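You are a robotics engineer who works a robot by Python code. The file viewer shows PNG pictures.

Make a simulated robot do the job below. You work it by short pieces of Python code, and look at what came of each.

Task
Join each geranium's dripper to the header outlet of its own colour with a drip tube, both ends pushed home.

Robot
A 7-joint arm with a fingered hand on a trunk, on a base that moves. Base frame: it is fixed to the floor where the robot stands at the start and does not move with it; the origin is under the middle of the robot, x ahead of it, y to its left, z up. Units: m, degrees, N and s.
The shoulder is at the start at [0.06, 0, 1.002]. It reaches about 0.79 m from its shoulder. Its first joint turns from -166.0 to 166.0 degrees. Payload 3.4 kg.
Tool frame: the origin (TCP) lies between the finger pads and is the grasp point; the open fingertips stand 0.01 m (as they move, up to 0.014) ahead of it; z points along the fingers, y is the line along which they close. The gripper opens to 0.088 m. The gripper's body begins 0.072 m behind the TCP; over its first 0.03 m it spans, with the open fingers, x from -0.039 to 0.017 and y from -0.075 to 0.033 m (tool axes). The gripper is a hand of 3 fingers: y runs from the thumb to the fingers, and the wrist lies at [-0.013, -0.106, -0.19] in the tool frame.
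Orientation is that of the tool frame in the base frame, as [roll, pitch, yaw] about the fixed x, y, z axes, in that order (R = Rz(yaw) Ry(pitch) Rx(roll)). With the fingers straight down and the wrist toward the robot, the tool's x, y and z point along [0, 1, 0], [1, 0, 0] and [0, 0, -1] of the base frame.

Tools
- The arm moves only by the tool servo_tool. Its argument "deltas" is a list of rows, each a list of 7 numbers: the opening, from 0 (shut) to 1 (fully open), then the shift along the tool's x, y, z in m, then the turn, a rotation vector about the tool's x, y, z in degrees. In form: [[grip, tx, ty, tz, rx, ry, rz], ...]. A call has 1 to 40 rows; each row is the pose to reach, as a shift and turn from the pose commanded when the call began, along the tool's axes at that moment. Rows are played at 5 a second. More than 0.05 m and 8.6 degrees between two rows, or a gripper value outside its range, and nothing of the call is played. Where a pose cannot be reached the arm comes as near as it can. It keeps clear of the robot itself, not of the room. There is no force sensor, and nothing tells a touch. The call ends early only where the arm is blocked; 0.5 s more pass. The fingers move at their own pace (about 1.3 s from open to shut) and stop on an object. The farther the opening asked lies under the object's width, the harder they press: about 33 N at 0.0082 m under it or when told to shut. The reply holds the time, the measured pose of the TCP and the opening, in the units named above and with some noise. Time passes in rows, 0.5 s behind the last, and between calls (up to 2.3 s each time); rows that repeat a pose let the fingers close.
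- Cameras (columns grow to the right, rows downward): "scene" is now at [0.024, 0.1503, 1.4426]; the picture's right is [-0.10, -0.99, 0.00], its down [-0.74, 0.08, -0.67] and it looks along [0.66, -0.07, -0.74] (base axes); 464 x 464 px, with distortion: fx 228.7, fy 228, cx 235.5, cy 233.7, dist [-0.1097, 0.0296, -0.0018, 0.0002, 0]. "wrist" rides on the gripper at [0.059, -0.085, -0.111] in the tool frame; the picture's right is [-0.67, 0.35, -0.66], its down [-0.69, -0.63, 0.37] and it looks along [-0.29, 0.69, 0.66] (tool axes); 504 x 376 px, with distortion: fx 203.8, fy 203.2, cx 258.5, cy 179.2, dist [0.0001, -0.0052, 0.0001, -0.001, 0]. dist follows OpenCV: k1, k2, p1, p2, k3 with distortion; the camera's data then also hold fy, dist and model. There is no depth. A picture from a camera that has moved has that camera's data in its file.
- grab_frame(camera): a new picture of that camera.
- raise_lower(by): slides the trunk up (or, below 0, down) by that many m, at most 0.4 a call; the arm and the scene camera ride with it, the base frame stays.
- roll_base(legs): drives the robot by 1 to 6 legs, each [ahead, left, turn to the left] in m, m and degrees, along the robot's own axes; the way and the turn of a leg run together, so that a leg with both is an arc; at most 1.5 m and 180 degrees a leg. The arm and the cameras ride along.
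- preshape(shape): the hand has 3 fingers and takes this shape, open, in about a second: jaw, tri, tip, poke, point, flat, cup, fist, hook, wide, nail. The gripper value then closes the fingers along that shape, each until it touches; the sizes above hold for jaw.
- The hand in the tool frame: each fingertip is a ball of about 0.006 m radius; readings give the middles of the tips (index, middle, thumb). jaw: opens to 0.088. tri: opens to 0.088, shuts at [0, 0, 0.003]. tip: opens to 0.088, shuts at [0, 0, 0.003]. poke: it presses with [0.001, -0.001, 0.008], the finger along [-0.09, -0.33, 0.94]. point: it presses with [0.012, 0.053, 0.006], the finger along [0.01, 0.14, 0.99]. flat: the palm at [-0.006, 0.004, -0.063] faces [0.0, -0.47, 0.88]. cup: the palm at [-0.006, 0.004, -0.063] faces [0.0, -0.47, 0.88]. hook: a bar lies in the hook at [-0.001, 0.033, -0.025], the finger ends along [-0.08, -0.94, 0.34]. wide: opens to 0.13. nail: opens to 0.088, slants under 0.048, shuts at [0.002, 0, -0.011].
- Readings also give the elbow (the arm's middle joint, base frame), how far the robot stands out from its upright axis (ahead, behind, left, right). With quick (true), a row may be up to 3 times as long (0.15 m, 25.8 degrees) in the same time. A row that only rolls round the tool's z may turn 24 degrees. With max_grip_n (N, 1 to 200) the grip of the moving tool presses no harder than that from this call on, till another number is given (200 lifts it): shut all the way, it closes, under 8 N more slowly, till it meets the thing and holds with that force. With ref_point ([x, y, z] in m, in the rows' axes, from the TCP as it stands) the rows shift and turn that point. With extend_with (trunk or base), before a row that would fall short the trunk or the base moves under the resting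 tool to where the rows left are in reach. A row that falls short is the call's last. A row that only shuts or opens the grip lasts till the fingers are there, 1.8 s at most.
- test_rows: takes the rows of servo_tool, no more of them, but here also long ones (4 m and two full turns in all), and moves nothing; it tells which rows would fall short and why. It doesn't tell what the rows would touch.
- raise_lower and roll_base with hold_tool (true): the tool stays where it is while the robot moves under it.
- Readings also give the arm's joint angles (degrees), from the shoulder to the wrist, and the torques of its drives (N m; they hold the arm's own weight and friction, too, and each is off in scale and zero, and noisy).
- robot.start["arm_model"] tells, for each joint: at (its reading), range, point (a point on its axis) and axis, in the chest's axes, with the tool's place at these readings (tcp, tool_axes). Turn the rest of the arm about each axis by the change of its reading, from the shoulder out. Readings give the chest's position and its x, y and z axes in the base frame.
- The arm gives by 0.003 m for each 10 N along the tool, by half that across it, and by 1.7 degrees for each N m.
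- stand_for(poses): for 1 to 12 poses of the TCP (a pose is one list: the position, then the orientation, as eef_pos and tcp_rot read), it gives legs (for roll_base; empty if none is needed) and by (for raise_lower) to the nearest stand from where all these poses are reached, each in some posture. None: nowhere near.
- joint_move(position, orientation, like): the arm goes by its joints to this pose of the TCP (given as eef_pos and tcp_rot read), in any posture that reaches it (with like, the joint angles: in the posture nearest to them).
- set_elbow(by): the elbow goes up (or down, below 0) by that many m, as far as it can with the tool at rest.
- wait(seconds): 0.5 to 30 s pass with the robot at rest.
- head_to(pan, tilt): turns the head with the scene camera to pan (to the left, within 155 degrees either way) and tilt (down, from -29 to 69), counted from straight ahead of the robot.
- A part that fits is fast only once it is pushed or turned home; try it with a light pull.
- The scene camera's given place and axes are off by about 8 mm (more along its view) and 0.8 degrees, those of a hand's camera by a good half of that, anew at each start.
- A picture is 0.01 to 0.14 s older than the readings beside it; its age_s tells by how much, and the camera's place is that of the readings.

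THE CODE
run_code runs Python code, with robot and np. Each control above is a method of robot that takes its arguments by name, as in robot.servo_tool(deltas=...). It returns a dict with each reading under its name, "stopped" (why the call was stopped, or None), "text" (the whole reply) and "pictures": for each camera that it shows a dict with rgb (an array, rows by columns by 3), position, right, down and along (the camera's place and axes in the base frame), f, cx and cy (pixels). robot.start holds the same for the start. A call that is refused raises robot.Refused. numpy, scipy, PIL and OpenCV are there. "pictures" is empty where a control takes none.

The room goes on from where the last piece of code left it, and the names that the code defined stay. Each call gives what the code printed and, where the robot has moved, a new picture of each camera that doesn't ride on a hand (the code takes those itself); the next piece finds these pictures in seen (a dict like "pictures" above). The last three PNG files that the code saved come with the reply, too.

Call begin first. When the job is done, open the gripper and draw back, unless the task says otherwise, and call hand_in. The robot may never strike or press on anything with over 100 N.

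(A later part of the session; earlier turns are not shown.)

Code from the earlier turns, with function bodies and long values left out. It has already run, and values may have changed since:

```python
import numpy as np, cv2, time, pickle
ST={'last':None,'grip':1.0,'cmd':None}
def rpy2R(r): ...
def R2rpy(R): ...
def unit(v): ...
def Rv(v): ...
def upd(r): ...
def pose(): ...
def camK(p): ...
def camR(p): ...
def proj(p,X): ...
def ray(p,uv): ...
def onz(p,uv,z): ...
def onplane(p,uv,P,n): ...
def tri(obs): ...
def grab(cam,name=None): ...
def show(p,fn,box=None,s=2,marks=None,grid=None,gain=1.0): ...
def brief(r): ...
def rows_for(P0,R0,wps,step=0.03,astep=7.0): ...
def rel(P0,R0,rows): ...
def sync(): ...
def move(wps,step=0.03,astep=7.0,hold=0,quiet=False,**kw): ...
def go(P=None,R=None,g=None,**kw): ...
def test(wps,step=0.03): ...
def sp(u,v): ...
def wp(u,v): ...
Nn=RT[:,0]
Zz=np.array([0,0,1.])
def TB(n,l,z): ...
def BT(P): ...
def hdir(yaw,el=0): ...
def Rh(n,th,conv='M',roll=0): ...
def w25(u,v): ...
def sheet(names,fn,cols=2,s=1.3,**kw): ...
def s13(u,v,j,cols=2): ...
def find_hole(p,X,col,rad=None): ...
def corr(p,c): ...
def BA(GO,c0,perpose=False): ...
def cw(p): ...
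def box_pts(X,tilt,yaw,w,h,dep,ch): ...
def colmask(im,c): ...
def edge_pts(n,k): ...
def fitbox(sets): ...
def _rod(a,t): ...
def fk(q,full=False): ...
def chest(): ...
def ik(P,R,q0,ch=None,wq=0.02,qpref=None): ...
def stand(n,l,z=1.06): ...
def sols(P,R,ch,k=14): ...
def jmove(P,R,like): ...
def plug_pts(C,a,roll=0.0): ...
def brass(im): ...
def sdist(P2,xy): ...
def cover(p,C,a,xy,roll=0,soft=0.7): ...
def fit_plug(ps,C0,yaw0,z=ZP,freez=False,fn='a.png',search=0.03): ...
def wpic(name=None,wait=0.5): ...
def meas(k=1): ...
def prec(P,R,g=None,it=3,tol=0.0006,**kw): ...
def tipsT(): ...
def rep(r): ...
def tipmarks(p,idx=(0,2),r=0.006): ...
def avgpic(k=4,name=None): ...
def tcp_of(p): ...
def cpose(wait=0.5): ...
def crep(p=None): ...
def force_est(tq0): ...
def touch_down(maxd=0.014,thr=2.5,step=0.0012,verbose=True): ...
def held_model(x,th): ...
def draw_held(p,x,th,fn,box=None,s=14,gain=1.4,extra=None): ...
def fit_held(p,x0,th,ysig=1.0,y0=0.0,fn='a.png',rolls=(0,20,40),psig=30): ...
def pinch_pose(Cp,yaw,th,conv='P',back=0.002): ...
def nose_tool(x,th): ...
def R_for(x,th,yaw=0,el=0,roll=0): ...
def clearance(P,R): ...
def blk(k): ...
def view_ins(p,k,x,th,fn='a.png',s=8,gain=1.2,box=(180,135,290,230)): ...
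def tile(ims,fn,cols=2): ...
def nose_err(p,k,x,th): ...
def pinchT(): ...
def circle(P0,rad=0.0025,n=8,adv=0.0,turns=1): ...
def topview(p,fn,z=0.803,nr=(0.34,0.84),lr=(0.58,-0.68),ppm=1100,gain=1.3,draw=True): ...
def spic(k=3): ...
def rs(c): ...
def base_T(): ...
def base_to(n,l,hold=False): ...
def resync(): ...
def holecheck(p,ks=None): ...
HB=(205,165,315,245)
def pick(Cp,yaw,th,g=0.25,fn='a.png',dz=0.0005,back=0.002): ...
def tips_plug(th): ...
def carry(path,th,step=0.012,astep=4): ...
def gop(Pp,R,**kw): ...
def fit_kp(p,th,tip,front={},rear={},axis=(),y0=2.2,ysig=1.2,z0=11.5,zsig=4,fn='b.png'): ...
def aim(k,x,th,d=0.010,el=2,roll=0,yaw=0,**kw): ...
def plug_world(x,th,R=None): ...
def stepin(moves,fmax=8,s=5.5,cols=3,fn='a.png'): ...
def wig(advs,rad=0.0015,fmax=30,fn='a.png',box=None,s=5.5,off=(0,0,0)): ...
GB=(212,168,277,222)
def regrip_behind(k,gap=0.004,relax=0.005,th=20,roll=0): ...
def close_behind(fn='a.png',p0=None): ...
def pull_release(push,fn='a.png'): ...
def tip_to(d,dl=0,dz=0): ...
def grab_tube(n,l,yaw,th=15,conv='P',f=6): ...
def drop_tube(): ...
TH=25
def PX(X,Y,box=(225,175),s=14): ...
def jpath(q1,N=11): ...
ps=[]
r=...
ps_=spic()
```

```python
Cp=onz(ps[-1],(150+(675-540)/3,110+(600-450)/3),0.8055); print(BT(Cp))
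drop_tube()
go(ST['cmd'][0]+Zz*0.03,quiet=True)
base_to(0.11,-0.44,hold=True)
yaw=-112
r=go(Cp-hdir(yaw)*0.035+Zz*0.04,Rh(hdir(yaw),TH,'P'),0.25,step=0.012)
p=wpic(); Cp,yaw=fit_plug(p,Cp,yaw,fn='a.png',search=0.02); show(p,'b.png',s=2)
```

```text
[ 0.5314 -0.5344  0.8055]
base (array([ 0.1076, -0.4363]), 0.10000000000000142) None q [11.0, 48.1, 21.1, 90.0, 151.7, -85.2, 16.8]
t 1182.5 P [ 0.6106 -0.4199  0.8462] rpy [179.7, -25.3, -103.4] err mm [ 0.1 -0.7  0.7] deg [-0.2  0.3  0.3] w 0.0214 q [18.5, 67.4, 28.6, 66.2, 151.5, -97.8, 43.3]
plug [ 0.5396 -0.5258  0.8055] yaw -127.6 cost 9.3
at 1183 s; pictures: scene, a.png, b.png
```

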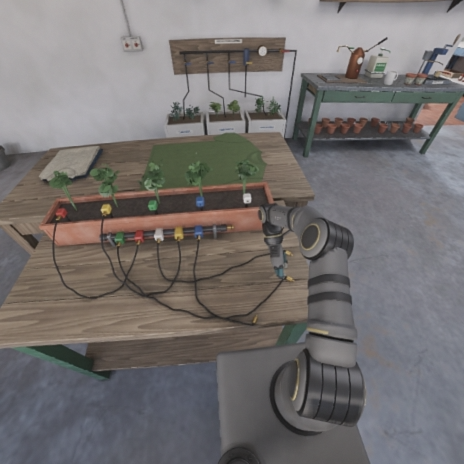

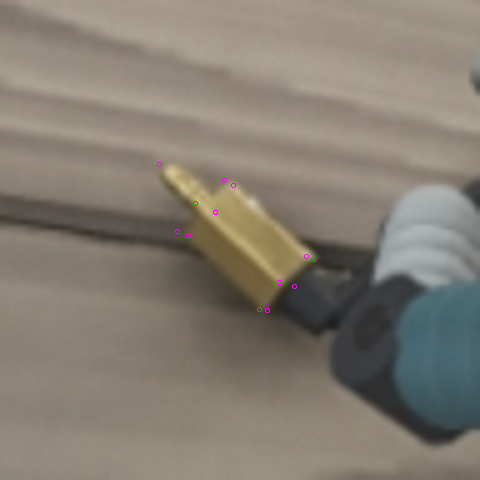

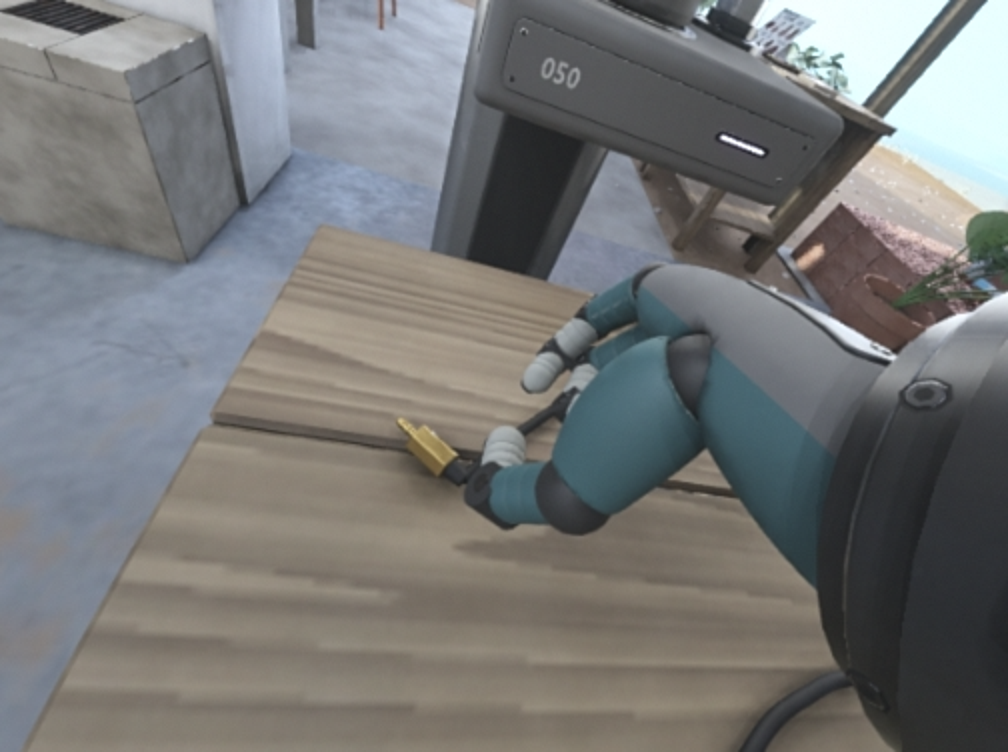

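```python
Pg,Rg=pinch_pose(Cp,yaw,TH,back=0.003)
for st in [(0.1076,-0.436,1.10),(0.13,-0.48,1.10),(0.13,-0.48,1.06),(0.13,-0.55,1.08)]:
    q,e,pts=ik(Pg,Rg,ST['last']['joint angles'],stand(*st)); print(st,np.round(q),round(e,1),np.round(BT(pts[5]),3))
clearance(Pg,Rg); print(np.array(ST['last']['fingertips'])@Rh([1,0,0],TH,'P').T*1000)
```

```text
(0.1076, -0.436, 1.1) [ 23.  77.  27.  57. 156. -95.  49.] 0.0 [ 0.679 -0.517  0.961]
(0.13, -0.48, 1.1) [ 22.  72.  28.  70. 159. -88.  55.] 0.0 [ 0.679 -0.517  0.961]
(0.13, -0.48, 1.06) [ 23.  65.  29.  74. 160. -91.  55.] 0.0 [ 0.679 -0.517  0.961]
(0.13, -0.55, 1.08) [ 17.  70.  33.  72. 161. -88.  63.] 0.0 [ 0.679 -0.517  0.961]
{'cam': [0.607, -0.582, 0.921], 'wrist': [0.679, -0.517, 0.961], 'body': [0.567, -0.521, 0.879]}
[[ -2.6671 -16.6     10.4521]
 [-22.6511   4.4     32.2487]
 [ -3.0052  17.4     11.1771]]
at 1183 s; pictures: none, as the robot has not moved
```

```python
r=go(Cp-hdir(yaw)*0.03+Zz*0.035,Rh(hdir(yaw),TH,'P'),0.25,step=0.012)
p=wpic(); Cp,yaw=fit_plug(p,Cp,yaw,fn='b.png',search=0.01)
p=pick(Cp,yaw,TH,g=0.25,back=0.003,dz=0.001); tips_plug(TH)
```

```text
t 1184.1 P [ 0.6243 -0.4179  0.841 ] rpy [179.9, -25.1, -119.7] err mm [ 0.5 -0.6  0.5] deg [-0.   0.1 -0.3] w 0.0214 q [23.0, 74.9, 35.4, 54.7, 153.1, -102.5, 54.2]
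plug [ 0.5395 -0.5263  0.8055] yaw -126.6 cost 8.4
cmd [ 538.8 -525.5  800.7] cam-cmd [-0.5  0.5 -0.6] [ 0.05  0.15 -0.22] read-cmd [ 0.7 -0.4  0.7] w 0.0214 tq [0.33, -15.05, 3.61, -4.2, 0.02, -0.42, -0.01]
cmd [ 538.8 -525.5  795.7] cam-cmd [0.5 0.4 0.3] [ 0.17  0.09 -0.3 ] read-cmd [ 0.8 -1.1 -0.3] w 0.0214 tq [0.2, -15.0, 3.45, -4.16, 0.03, -0.44, -0.02]
[ 538.8 -525.5  795.7] [ 539.6 -526.6  795.4] [[528.0, -514.6, 805.9], [555.4, -534.7, 806.5]] [[2.0, 16.6, -10.6], [2.0, -17.4, -11.4]] 0.0214 [-15.0, -4.16]
F [ 0.2 -0.   0.1]
[ 538.8 -525.5  795.7] [ 539.5 -526.4  795.6] [[533.0, -519.8, 807.1], [551.8, -531.6, 807.4]] [[3.6, 9.3, -11.0], [2.1, -12.9, -12.1]] 0.0085 [-15.02, -3.78]
[ 538.8 -525.5  798.7] [ 538.4 -527.1  799.4] [[533.2, -520.3, 809.6], [550.7, -532.3, 811.2]] [[2.2, 8.3, -10.2], [2.1, -12.9, -12.1]] 0.0077 [-15.82, -4.17]
tips (nose,left,up) [[-2.3, -8.3, 10.2], [-3.2, 12.9, 11.9]] mid [-2.8  2.3 11. ]
at 1192 s; pictures: scene, b.png, a.png, c.png
```

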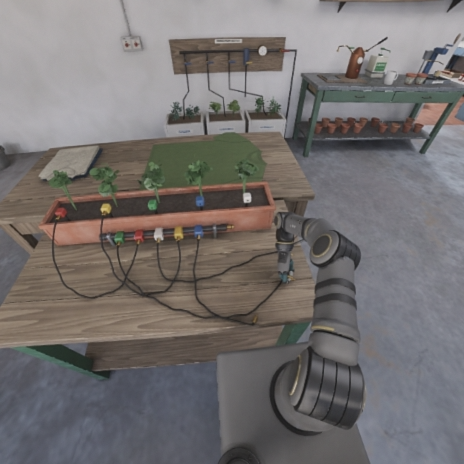

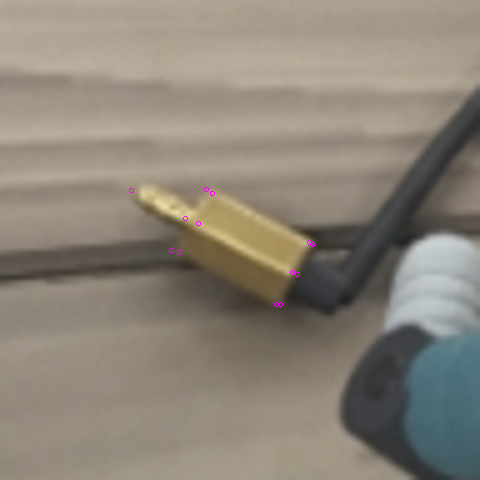

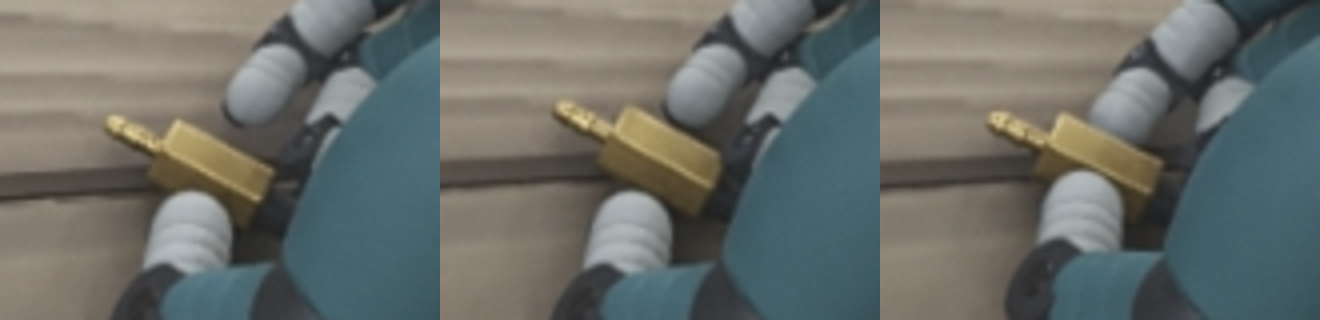

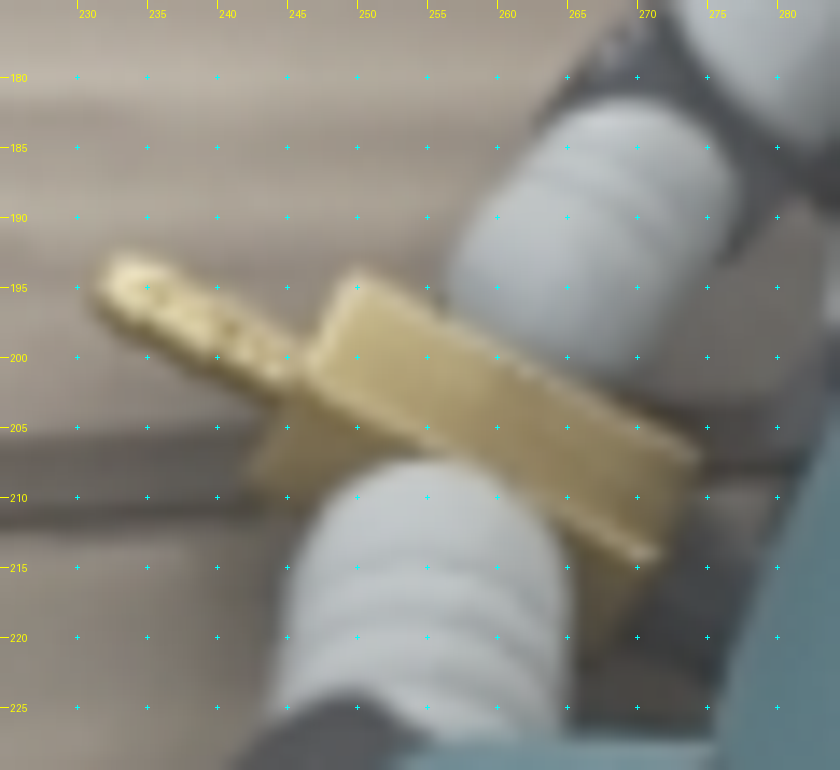

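```python
r=go(g=0.0,hold=3,quiet=True,max_grip_n=12); print(r['width'])
r=go(g=0.0,hold=3,quiet=True,max_grip_n=17); print(r['width'])
ps=[wpic(wait=0)]+carry([(0.542,-0.525,0.81,-120),(0.56,-0.52,0.825,-88),(0.595,-0.50,0.845,-52),(0.635,-0.46,0.86,-22),(0.66,-0.41,0.875,-5)],TH)
tile([show(q,None,box=HB,s=4) for q in ps],'a.png',cols=3); show(ps[-1],'b.png',s=2)
```

```text
0.0059
0.006
(0.542, -0.525, 0.81, -120) 0.0059 [ 25.  75.  34.  60. 148. -98.  48.]
(0.56, -0.52, 0.825, -88) 0.0055 [ 19.  69.  34.  71. 133. -95.  31.]
(0.595, -0.5, 0.845, -52) 0.0051 [ 15.  60.  35.  85. 116. -87.  14.]
(0.635, -0.46, 0.86, -22) 0.0049 [ 14.  55.  37.  94. 102. -78.   1.]
(0.66, -0.41, 0.875, -5) 0.0049 [ 11.  53.  39.  95.  96. -73.  -8.]
at 1203 s; pictures: scene, a.png, b.png
```

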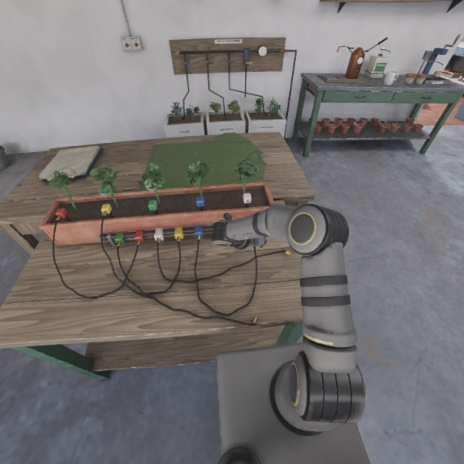

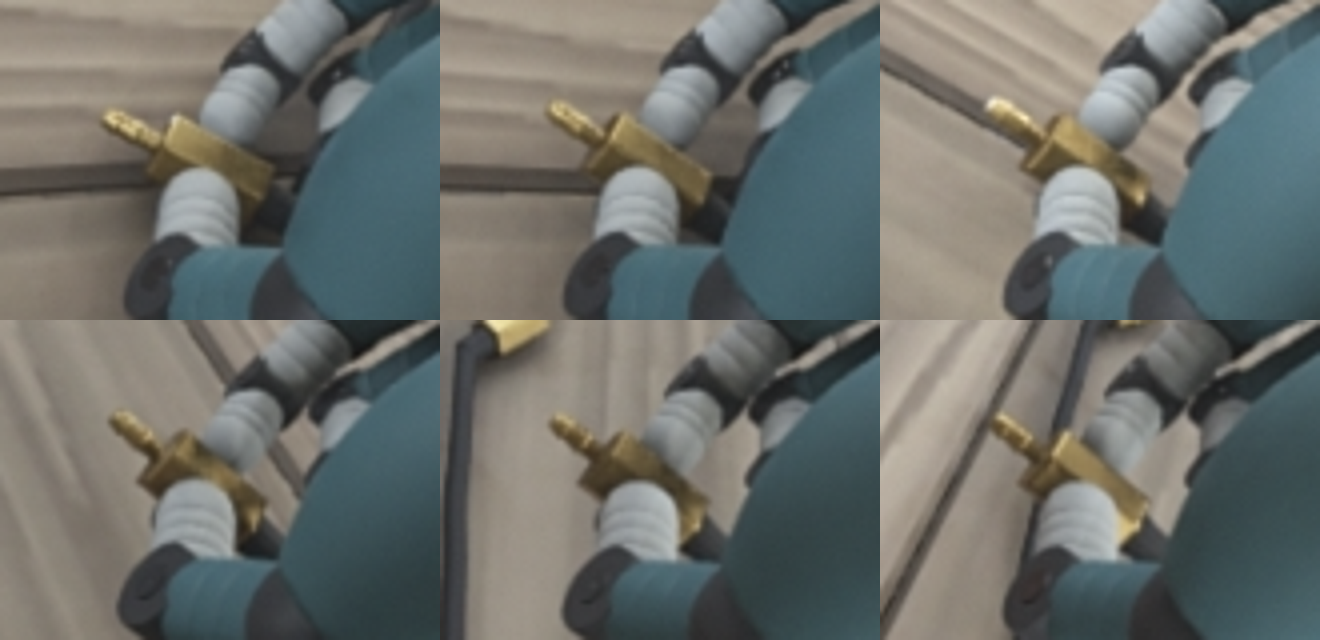

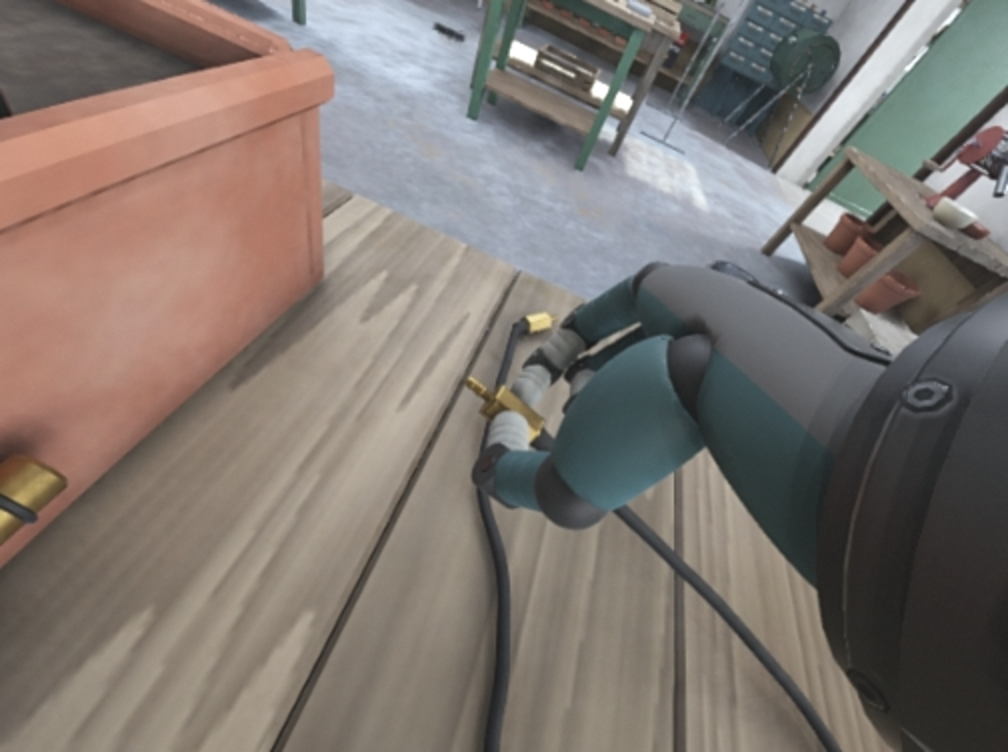

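```python
base_to(0.125,-0.26,hold=True); print(ST['last']['width'])
ps=carry([(0.68,-0.34,0.90,0),(0.705,-0.27,0.93,0),(0.73,-0.221,0.953,0)],TH)
KS='db'
p=avgpic(3); holecheck(p,['db']); tips_plug(TH)
show(p,'b.png',s=2); show(p,'c.png',box=(225,175,285,230),s=14,gain=1.5,grid=5)
```

```text
base (array([ 0.1289, -0.262 ]), 0.0) None q [32.1, 44.5, 31.7, 106.9, 85.8, -54.1, -13.3]
0.0049
(0.68, -0.34, 0.9, 0) 0.0049 [ 26.  43.  36. 105.  91. -59. -17.]
(0.705, -0.27, 0.93, 0) 0.0048 [ 17.  46.  39.  94.  98. -68. -21.]
(0.73, -0.221, 0.953, 0) 0.0048 [  9.  50.  40.  82. 100. -75. -26.]
db [0.5 0.5]; 
tips (nose,left,up) [[-1.4, -7.7, 10.4], [-1.6, 12.1, 11.3]] mid [-1.5  2.2 10.8]
at 1213 s; pictures: scene, b.png, c.png
```

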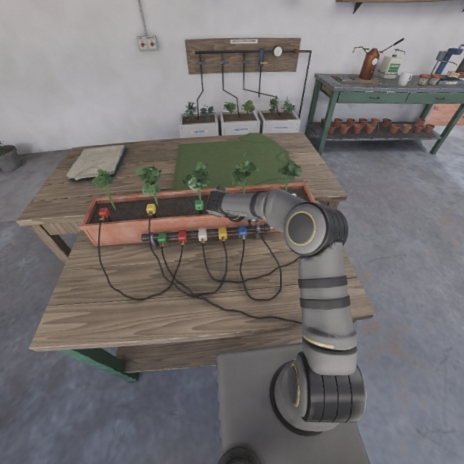

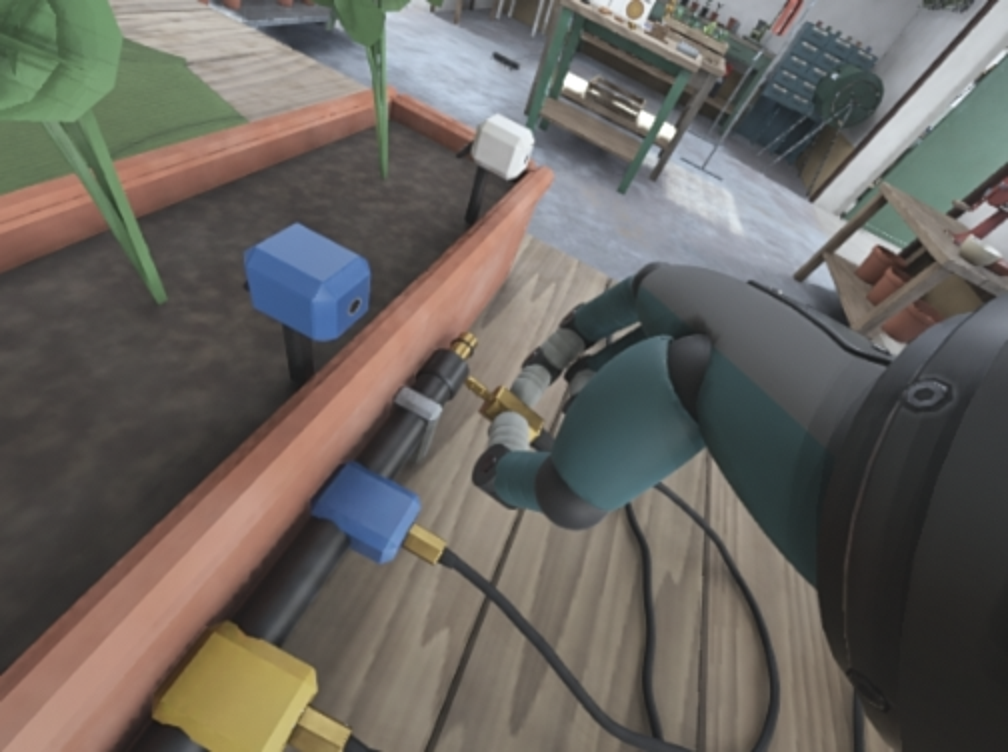

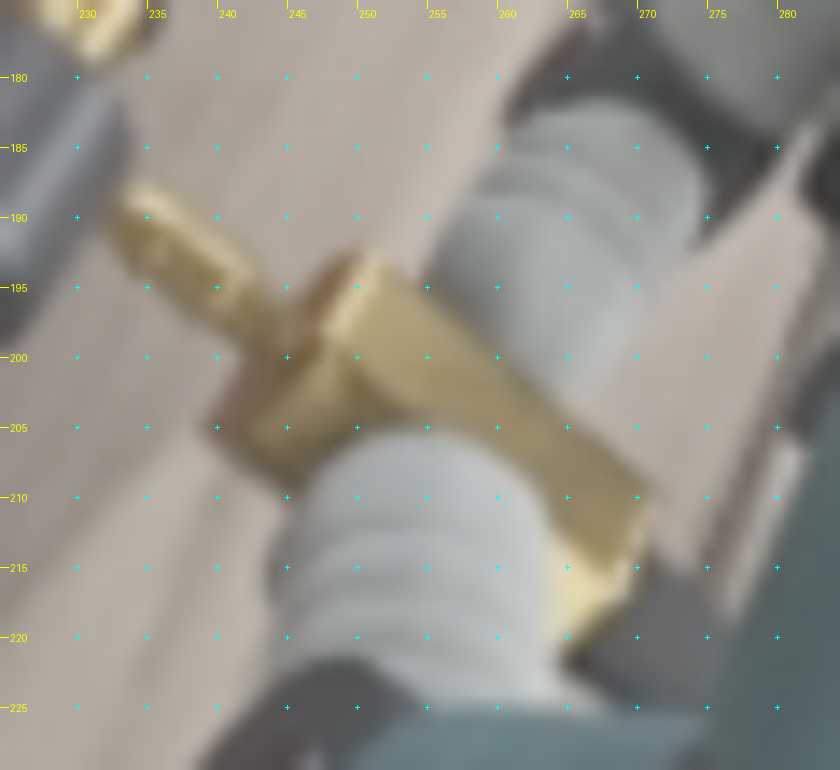

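```python
x=fit_kp(p,TH,tip=PX(119,200),front={0:PX(378,255),1:PX(325,345),2:PX(248,440),3:PX(207,432),5:PX(345,255)},rear={0:PX(657,492),1:PX(620,592)},y0=1.9,z0=10.8,zsig=2,fn='b.png')
plug_world(x,TH)
```

```text
held [ -0.2   2.2   8.    1.1  20.1 -59.5] sd [0.2 0.7 1.  1.7 1.9 2.7] cost 5.3
plug yaw, pitch [ 1.1 20.1] cmd nose err [-46.5   2.6  -1.5]
at 1213 s; pictures: b.png
```

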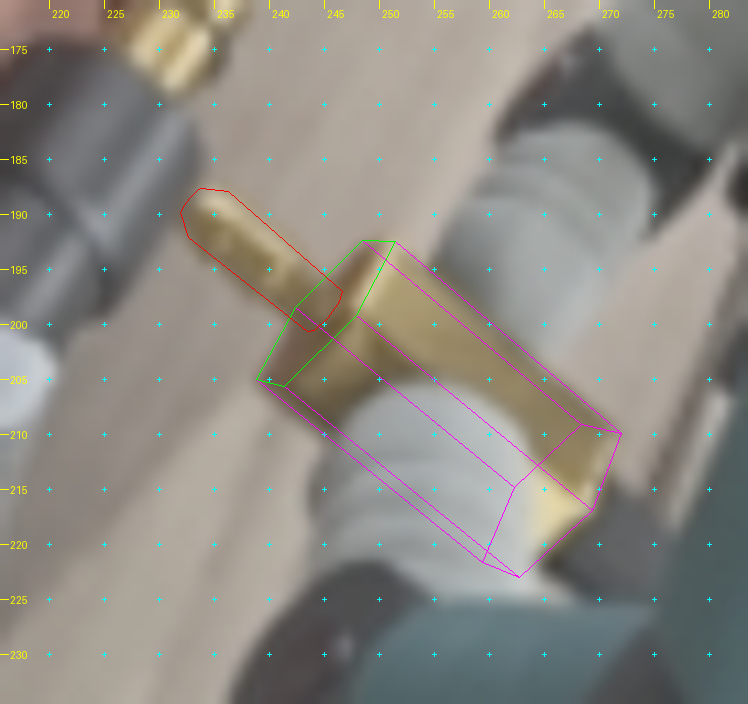

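```python
p=aim(KS,x,TH,el=11,d=0.007); plug_world(x,TH); tips_plug(TH); print(ST['last']['width'])
show(p,'c.png',box=(225,175,285,230),s=14,gain=1.4,grid=5)
```

```text
{'cam': [0.811, -0.135, 1.082], 'wrist': [0.723, -0.116, 1.137], 'body': [0.779, -0.203, 1.044]}
cmd [ 767.3 -223.2  957.8] cam-cmd [-0.5  0.7  0.1] [-0.2  -0.1  -0.03] read-cmd [1.1 0.  1.4] w 0.0048 tq [0.64, -16.84, 3.47, -5.25, -0.54, -0.12, 0.03]
nose err [-7.6  0.7  0.2] [2.5, 62.4, 39.9, 53.9, 104.5, -84.7, -45.9]
plug yaw, pitch [ 0. 11.] cmd nose err [-7.  0.  0.]
tips (nose,left,up) [[-1.4, -7.7, 10.4], [-1.6, 12.1, 11.3]] mid [-1.5  2.2 10.8]
0.0048
at 1216 s; pictures: scene, a.png, c.png
```

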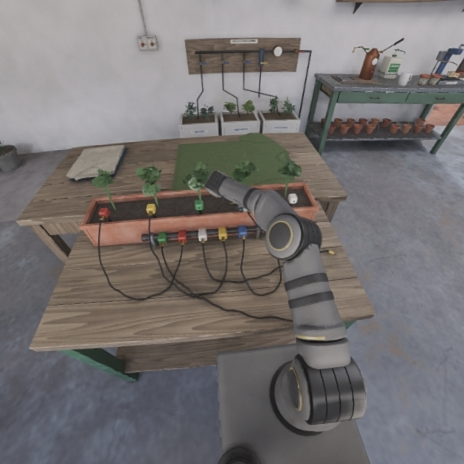

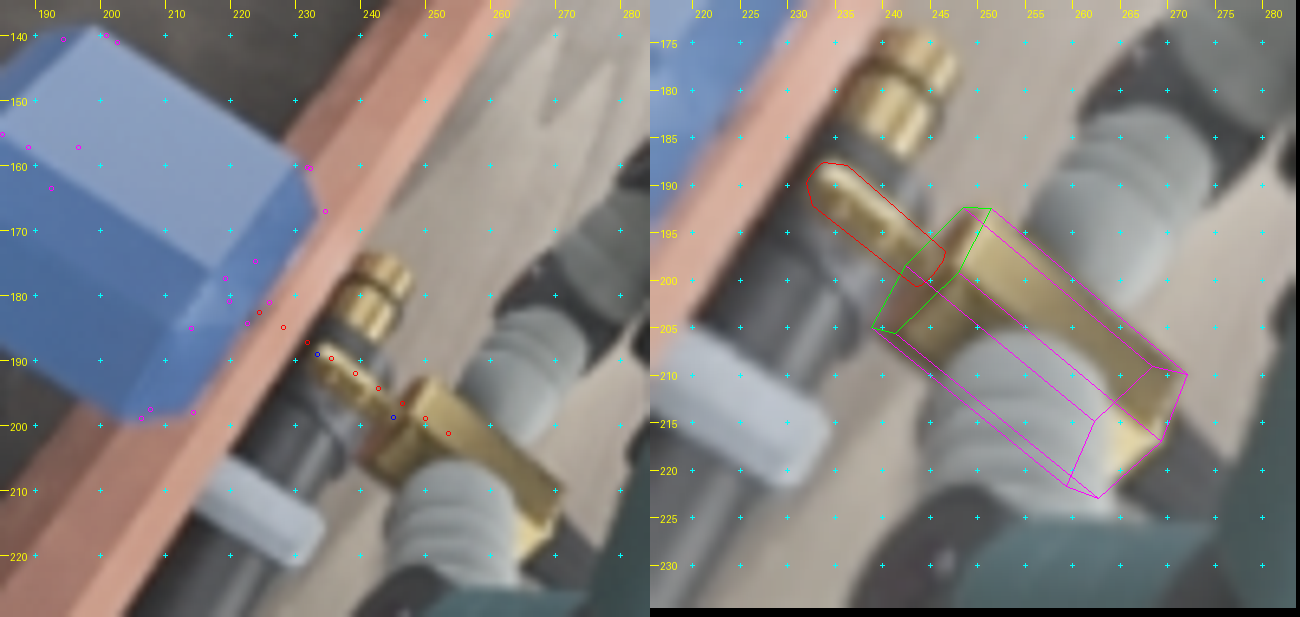

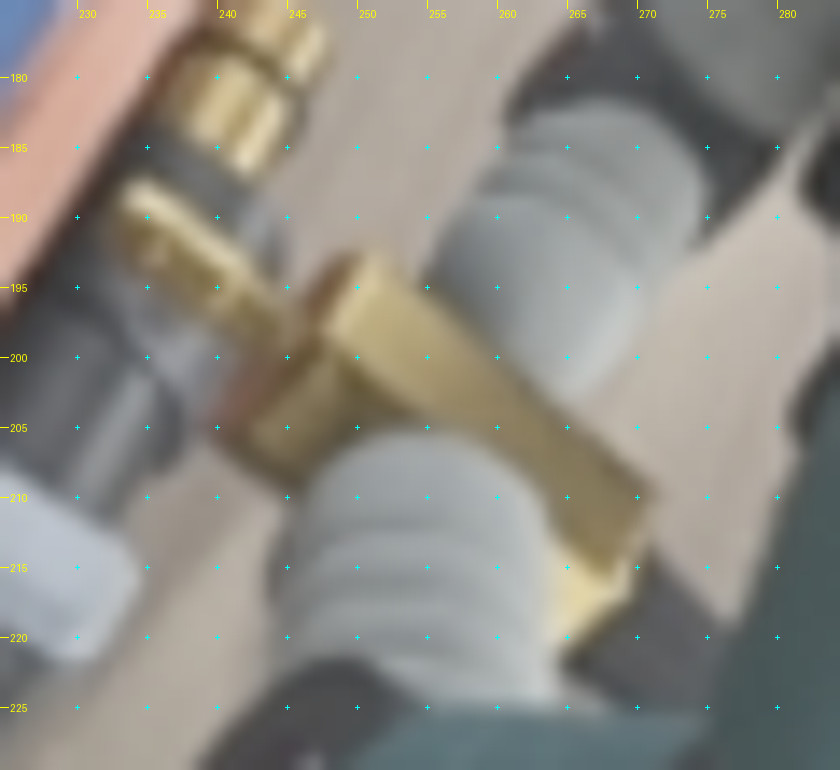

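```python
ST['tq0']=ST['last']['joint torques']
p=stepin([(4,0,0),(2,0,0),(1.5,0,0),(1.5,0,0),(1.5,0,0.3),(1.5,0,0.4)],fmax=3)
```

```text
(4, 0, 0) nose [-3.7  0.7  0.1] F [-0.2 -0.1  0. ] w 0.0056
(2, 0, 0) nose [-1.4  0.8  0.4] F [ 0.1  0.  -1. ] w 0.0056
(1.5, 0, 0) nose [-0.1  0.7  0.7] F [-0.4  0.1 -0.2] w 0.0055
(1.5, 0, 0) nose [ 2.4 -0.2  0.1] F [-0.7  1.1  0.3] w 0.0055
(1.5, 0, 0.3) nose [2.9 0.5 1.7] F [-1.7 -0.  -0.7] w 0.0054
(1.5, 0, 0.4) nose [ 4.5 -0.7  1.8] F [-3.   0.7 -1.3] w 0.0044
at 1224 s; pictures: scene, a.png
```

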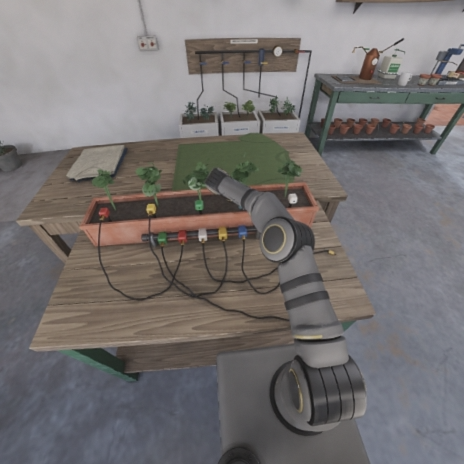

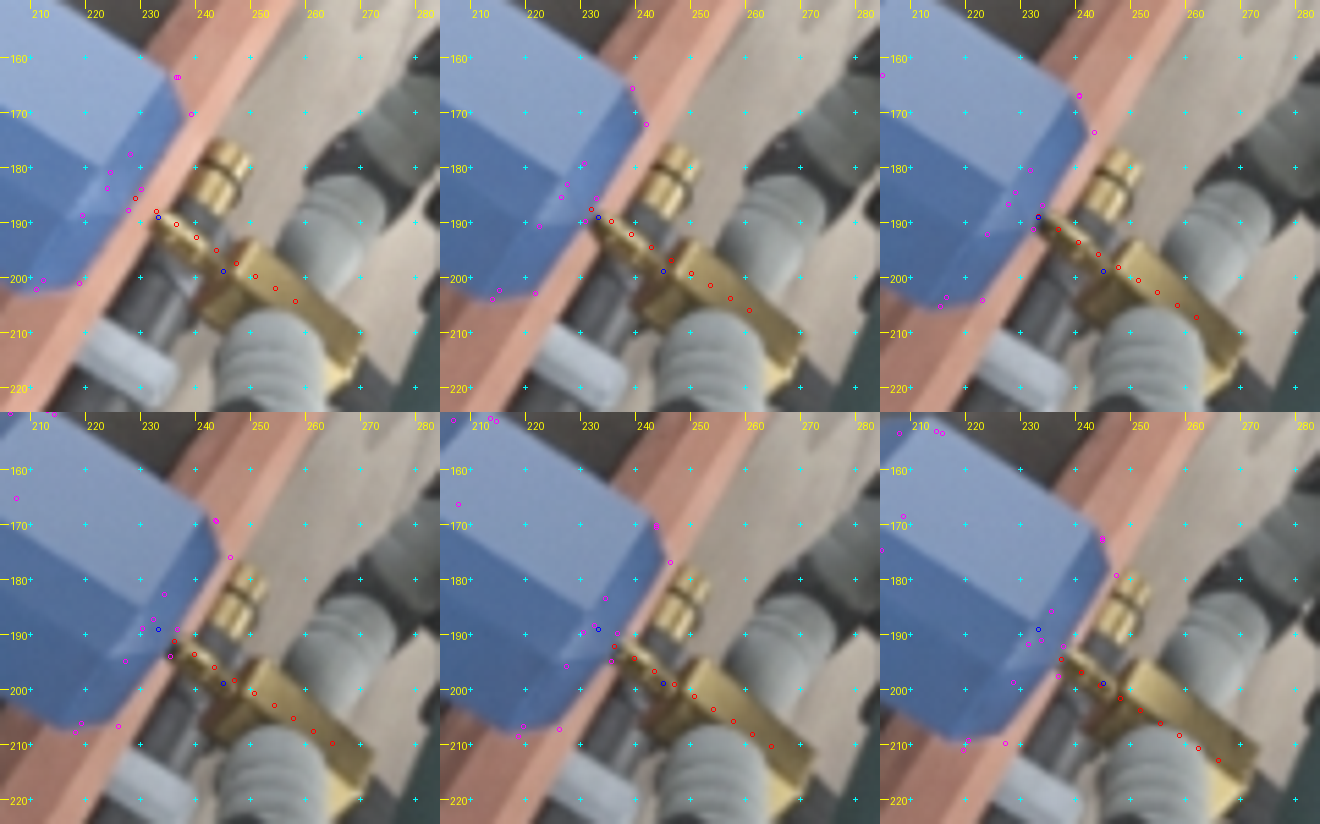

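```python
p=stepin([(0.5,0.5,1.5),(0.8,0.5,1.2),(1.5,0,0.5),(2,0,0),(2,0,0)],fmax=7.5)
```

```text
(0.5, 0.5, 1.5) nose [4.3 0.7 2.5] F [-2.7  0.5 -2.7] w 0.0042
(0.8, 0.5, 1.2) nose [4.4 1.  2.8] F [-5.4 -0.6 -4.7] w 0.0043
(1.5, 0, 0.5) nose [5.7 1.7 4.5] F [-6.6 -0.4 -4.6] w 0.0039
(2, 0, 0) nose [8.2 2.  4. ] F [-8.9 -0.4 -4.8] w 0.0032
at 1228 s; pictures: scene, a.png
```

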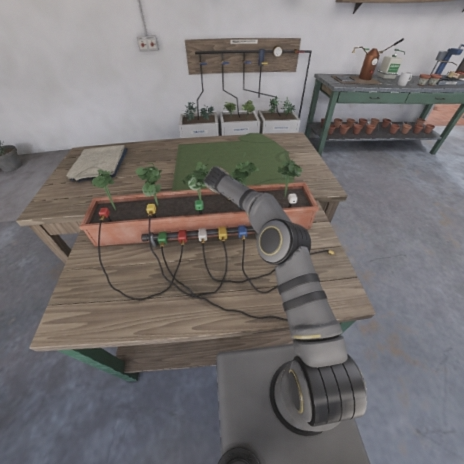

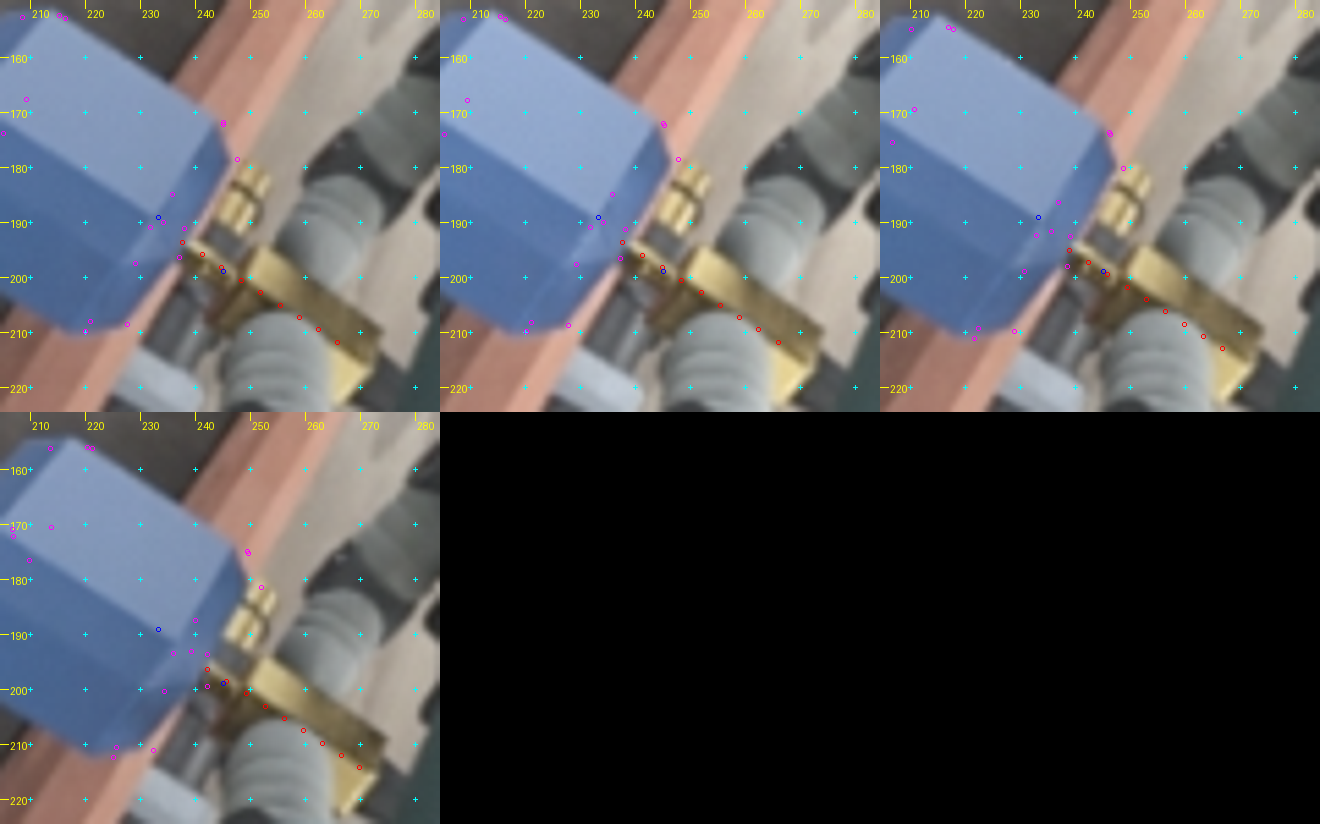

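```python
p=wig([0.0012,0.001],rad=0.0013,fmax=10.5,box=GB,s=6.5,off=(0,0,-0.0012))
```

```text
F [-5.5  0.8 -2.6] w 0.0038
F [-8.2  1.2 -3.5] w 0.005
at 1234 s; pictures: scene, a.png
```

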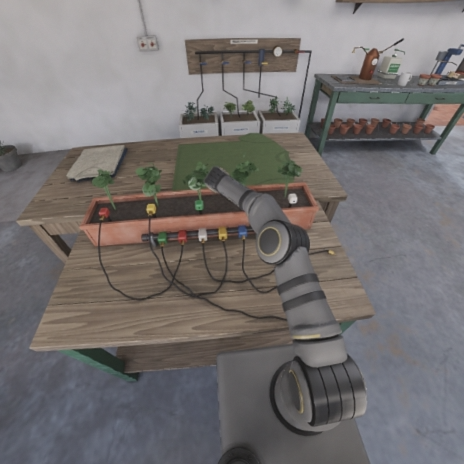

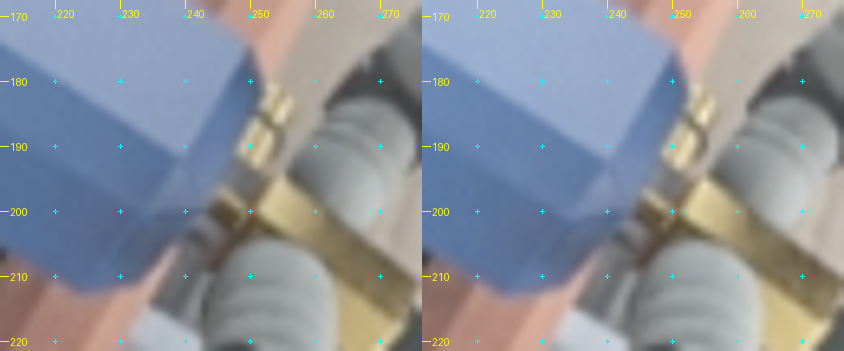

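```python
p=regrip_behind(KS,gap=0.004,relax=0.003); show(p,'c.png',box=GB,s=11,gain=1.4,grid=10); print(ST['last']['joint angles'])
```

```text
relaxed [ 2.9  0.7 -0.3]
[ 0.7652 -0.2226  0.9692]
[4.9, 58.6, 40.0, 62.3, 102.9, -80.5, -40.0]
at 1240 s; pictures: scene, c.png
```

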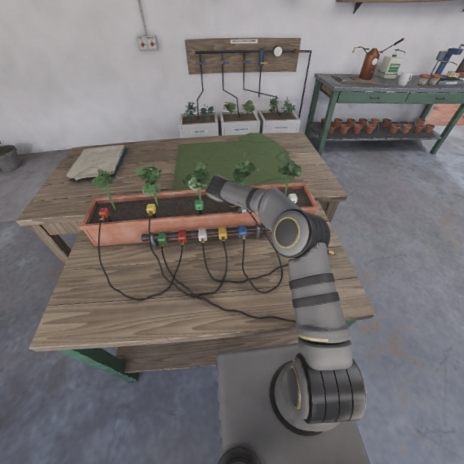

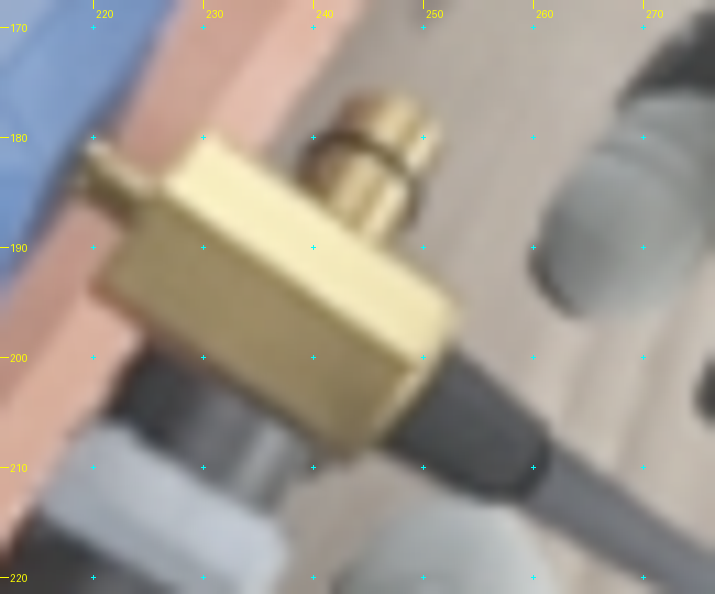

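```python
go(ST['cmd'][0]+TB(0.0003,0.0005,0.0),quiet=True); ST['tq0']=ST['last']['joint torques']
close_behind(fn='b.png',p0=wpic(wait=0))
p=wig([0.002,0.003,0.002],rad=0.0028,fmax=20,box=GB,s=6.5)
```

```text
[-2.7 -1.  -0.4] 0.0011
[-15.4  -1.4  -3. ] 0.0011
F [-13.5  -2.3  -2.4] w 0.0011
F [-20.2  -1.8   0. ] w 0.0019
at 1254 s; pictures: scene, b.png, a.png
```

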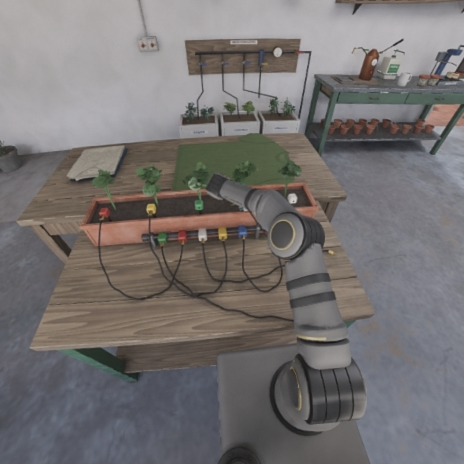

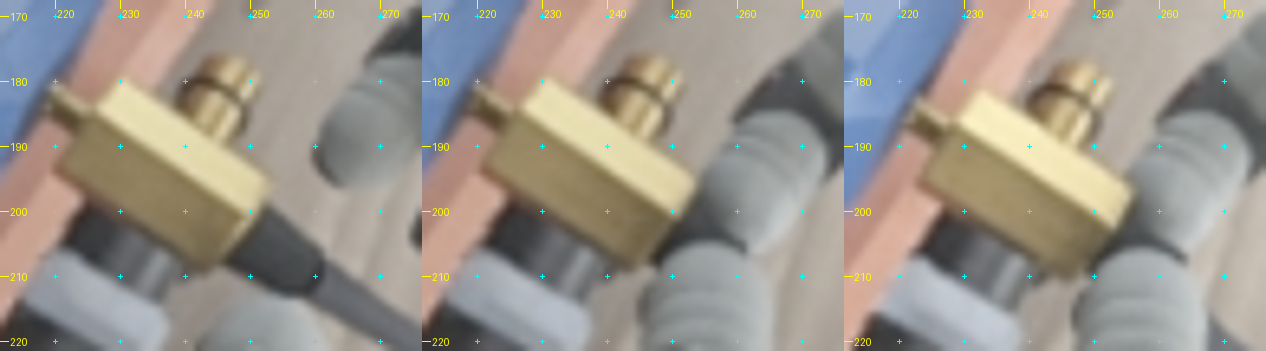

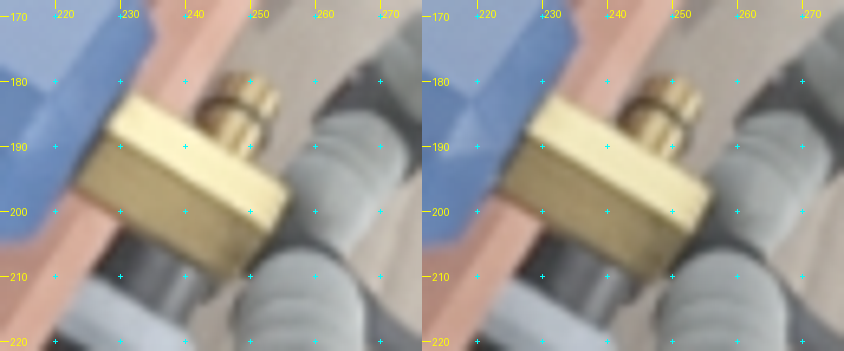

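```python
p=wig([0.001],rad=0.0018,fmax=22,box=GB,s=6.5,fn='b.png')
p=pull_release(0)
```

```text
F [-20.8  -3.7  -0.7] w 0.002
neutral [-1.1 -1.8  3. ]
pull [ 6.  -2.3  1.9]
at 1262 s; pictures: scene, b.png, a.png
```

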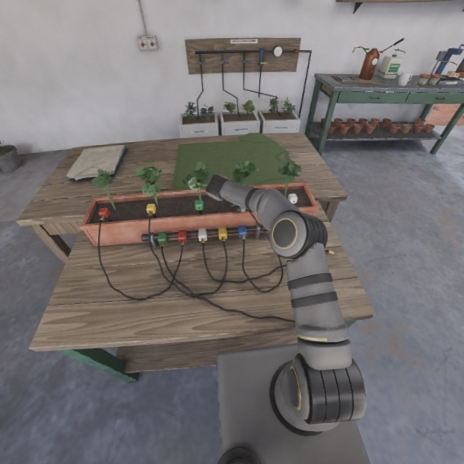

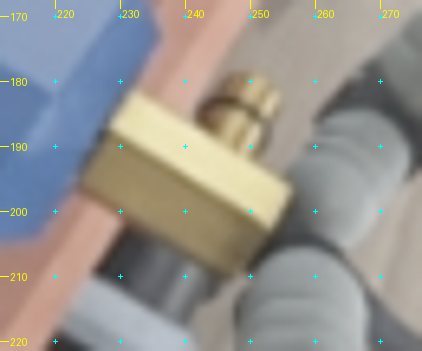

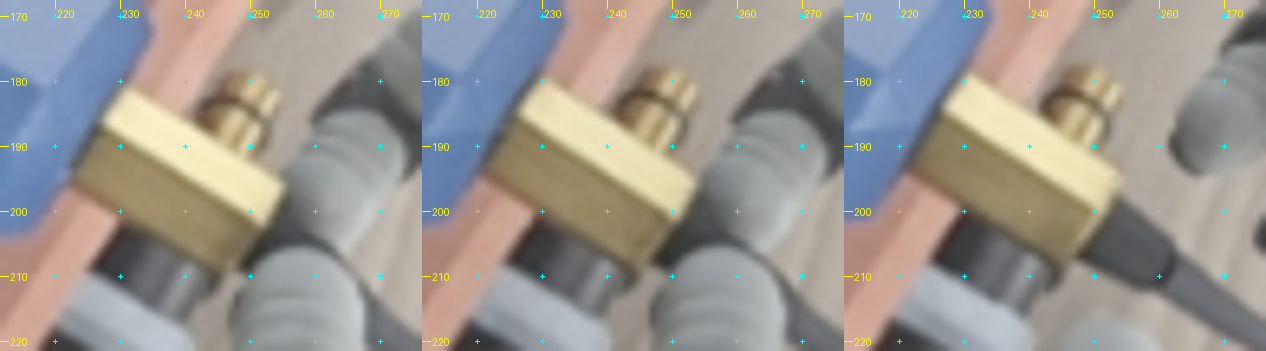

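```python
go(ST['cmd'][0]+Zz*0.03-Nn*0.012,step=0.006,quiet=True); go(ST['cmd'][0]+Zz*0.02-Nn*0.05,step=0.012,quiet=True); p=wpic(); show(p,'b.png',s=2)
go(TB(0.64,-0.25,1.03),Rh(hdir(-15),TH,'P'),0.25,step=0.02)
base_to(-0.06,-0.30)
ps_=spic(); topview(ps_,'a.png',nr=(0.34,0.84),lr=(0.2,-0.68),ppm=1500); print(BT(pose()[0]))
for st in [(-0.06,-0.30,1.10),(-0.06,-0.30,1.06),(-0.1,-0.3,1.06),(0.0,-0.3,1.06),(-0.06,-0.2,1.06)]:
    q,e,_=ik(TB(0.40,-0.376,0.796),Rh(hdir(-35),TH,'P'),[10,50,30,100,110,-70,0],stand(*st)); print(st,np.round(q),round(e,1))
```

```text
t 1266.7 P [ 0.6704 -0.1555  1.0302] rpy [179.8, -24.8, -6.8] err mm [1.3 0.7 0.2] deg [-0.2  0.2 -0.1] w 0.0211 q [18.4, 30.9, 47.8, 97.6, 115.1, -85.0, -17.9]
base (array([-0.0602, -0.3002]), -0.09999999999999964) None q [18.4, 30.8, 47.8, 97.6, 115.1, -84.9, -17.9]
[ 0.4521 -0.2863  1.0317]
(-0.06, -0.3, 1.1) [ 11.  56.  23. 102. 107. -68.  15.] 0.0
(-0.06, -0.3, 1.06) [ 13.  49.  26. 106. 110. -70.  12.] 0.0
(-0.1, -0.3, 1.06) [ 12.  55.  25.  94. 111. -72.   6.] 0.0
(0.0, -0.3, 1.06) [ 14.  43.  26. 121. 109. -66.  20.] 0.0
(-0.06, -0.2, 1.06) [ 23.  47.  20. 106. 104. -61.   4.] 0.0
at 1269 s; pictures: scene, b.png, a.png
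```

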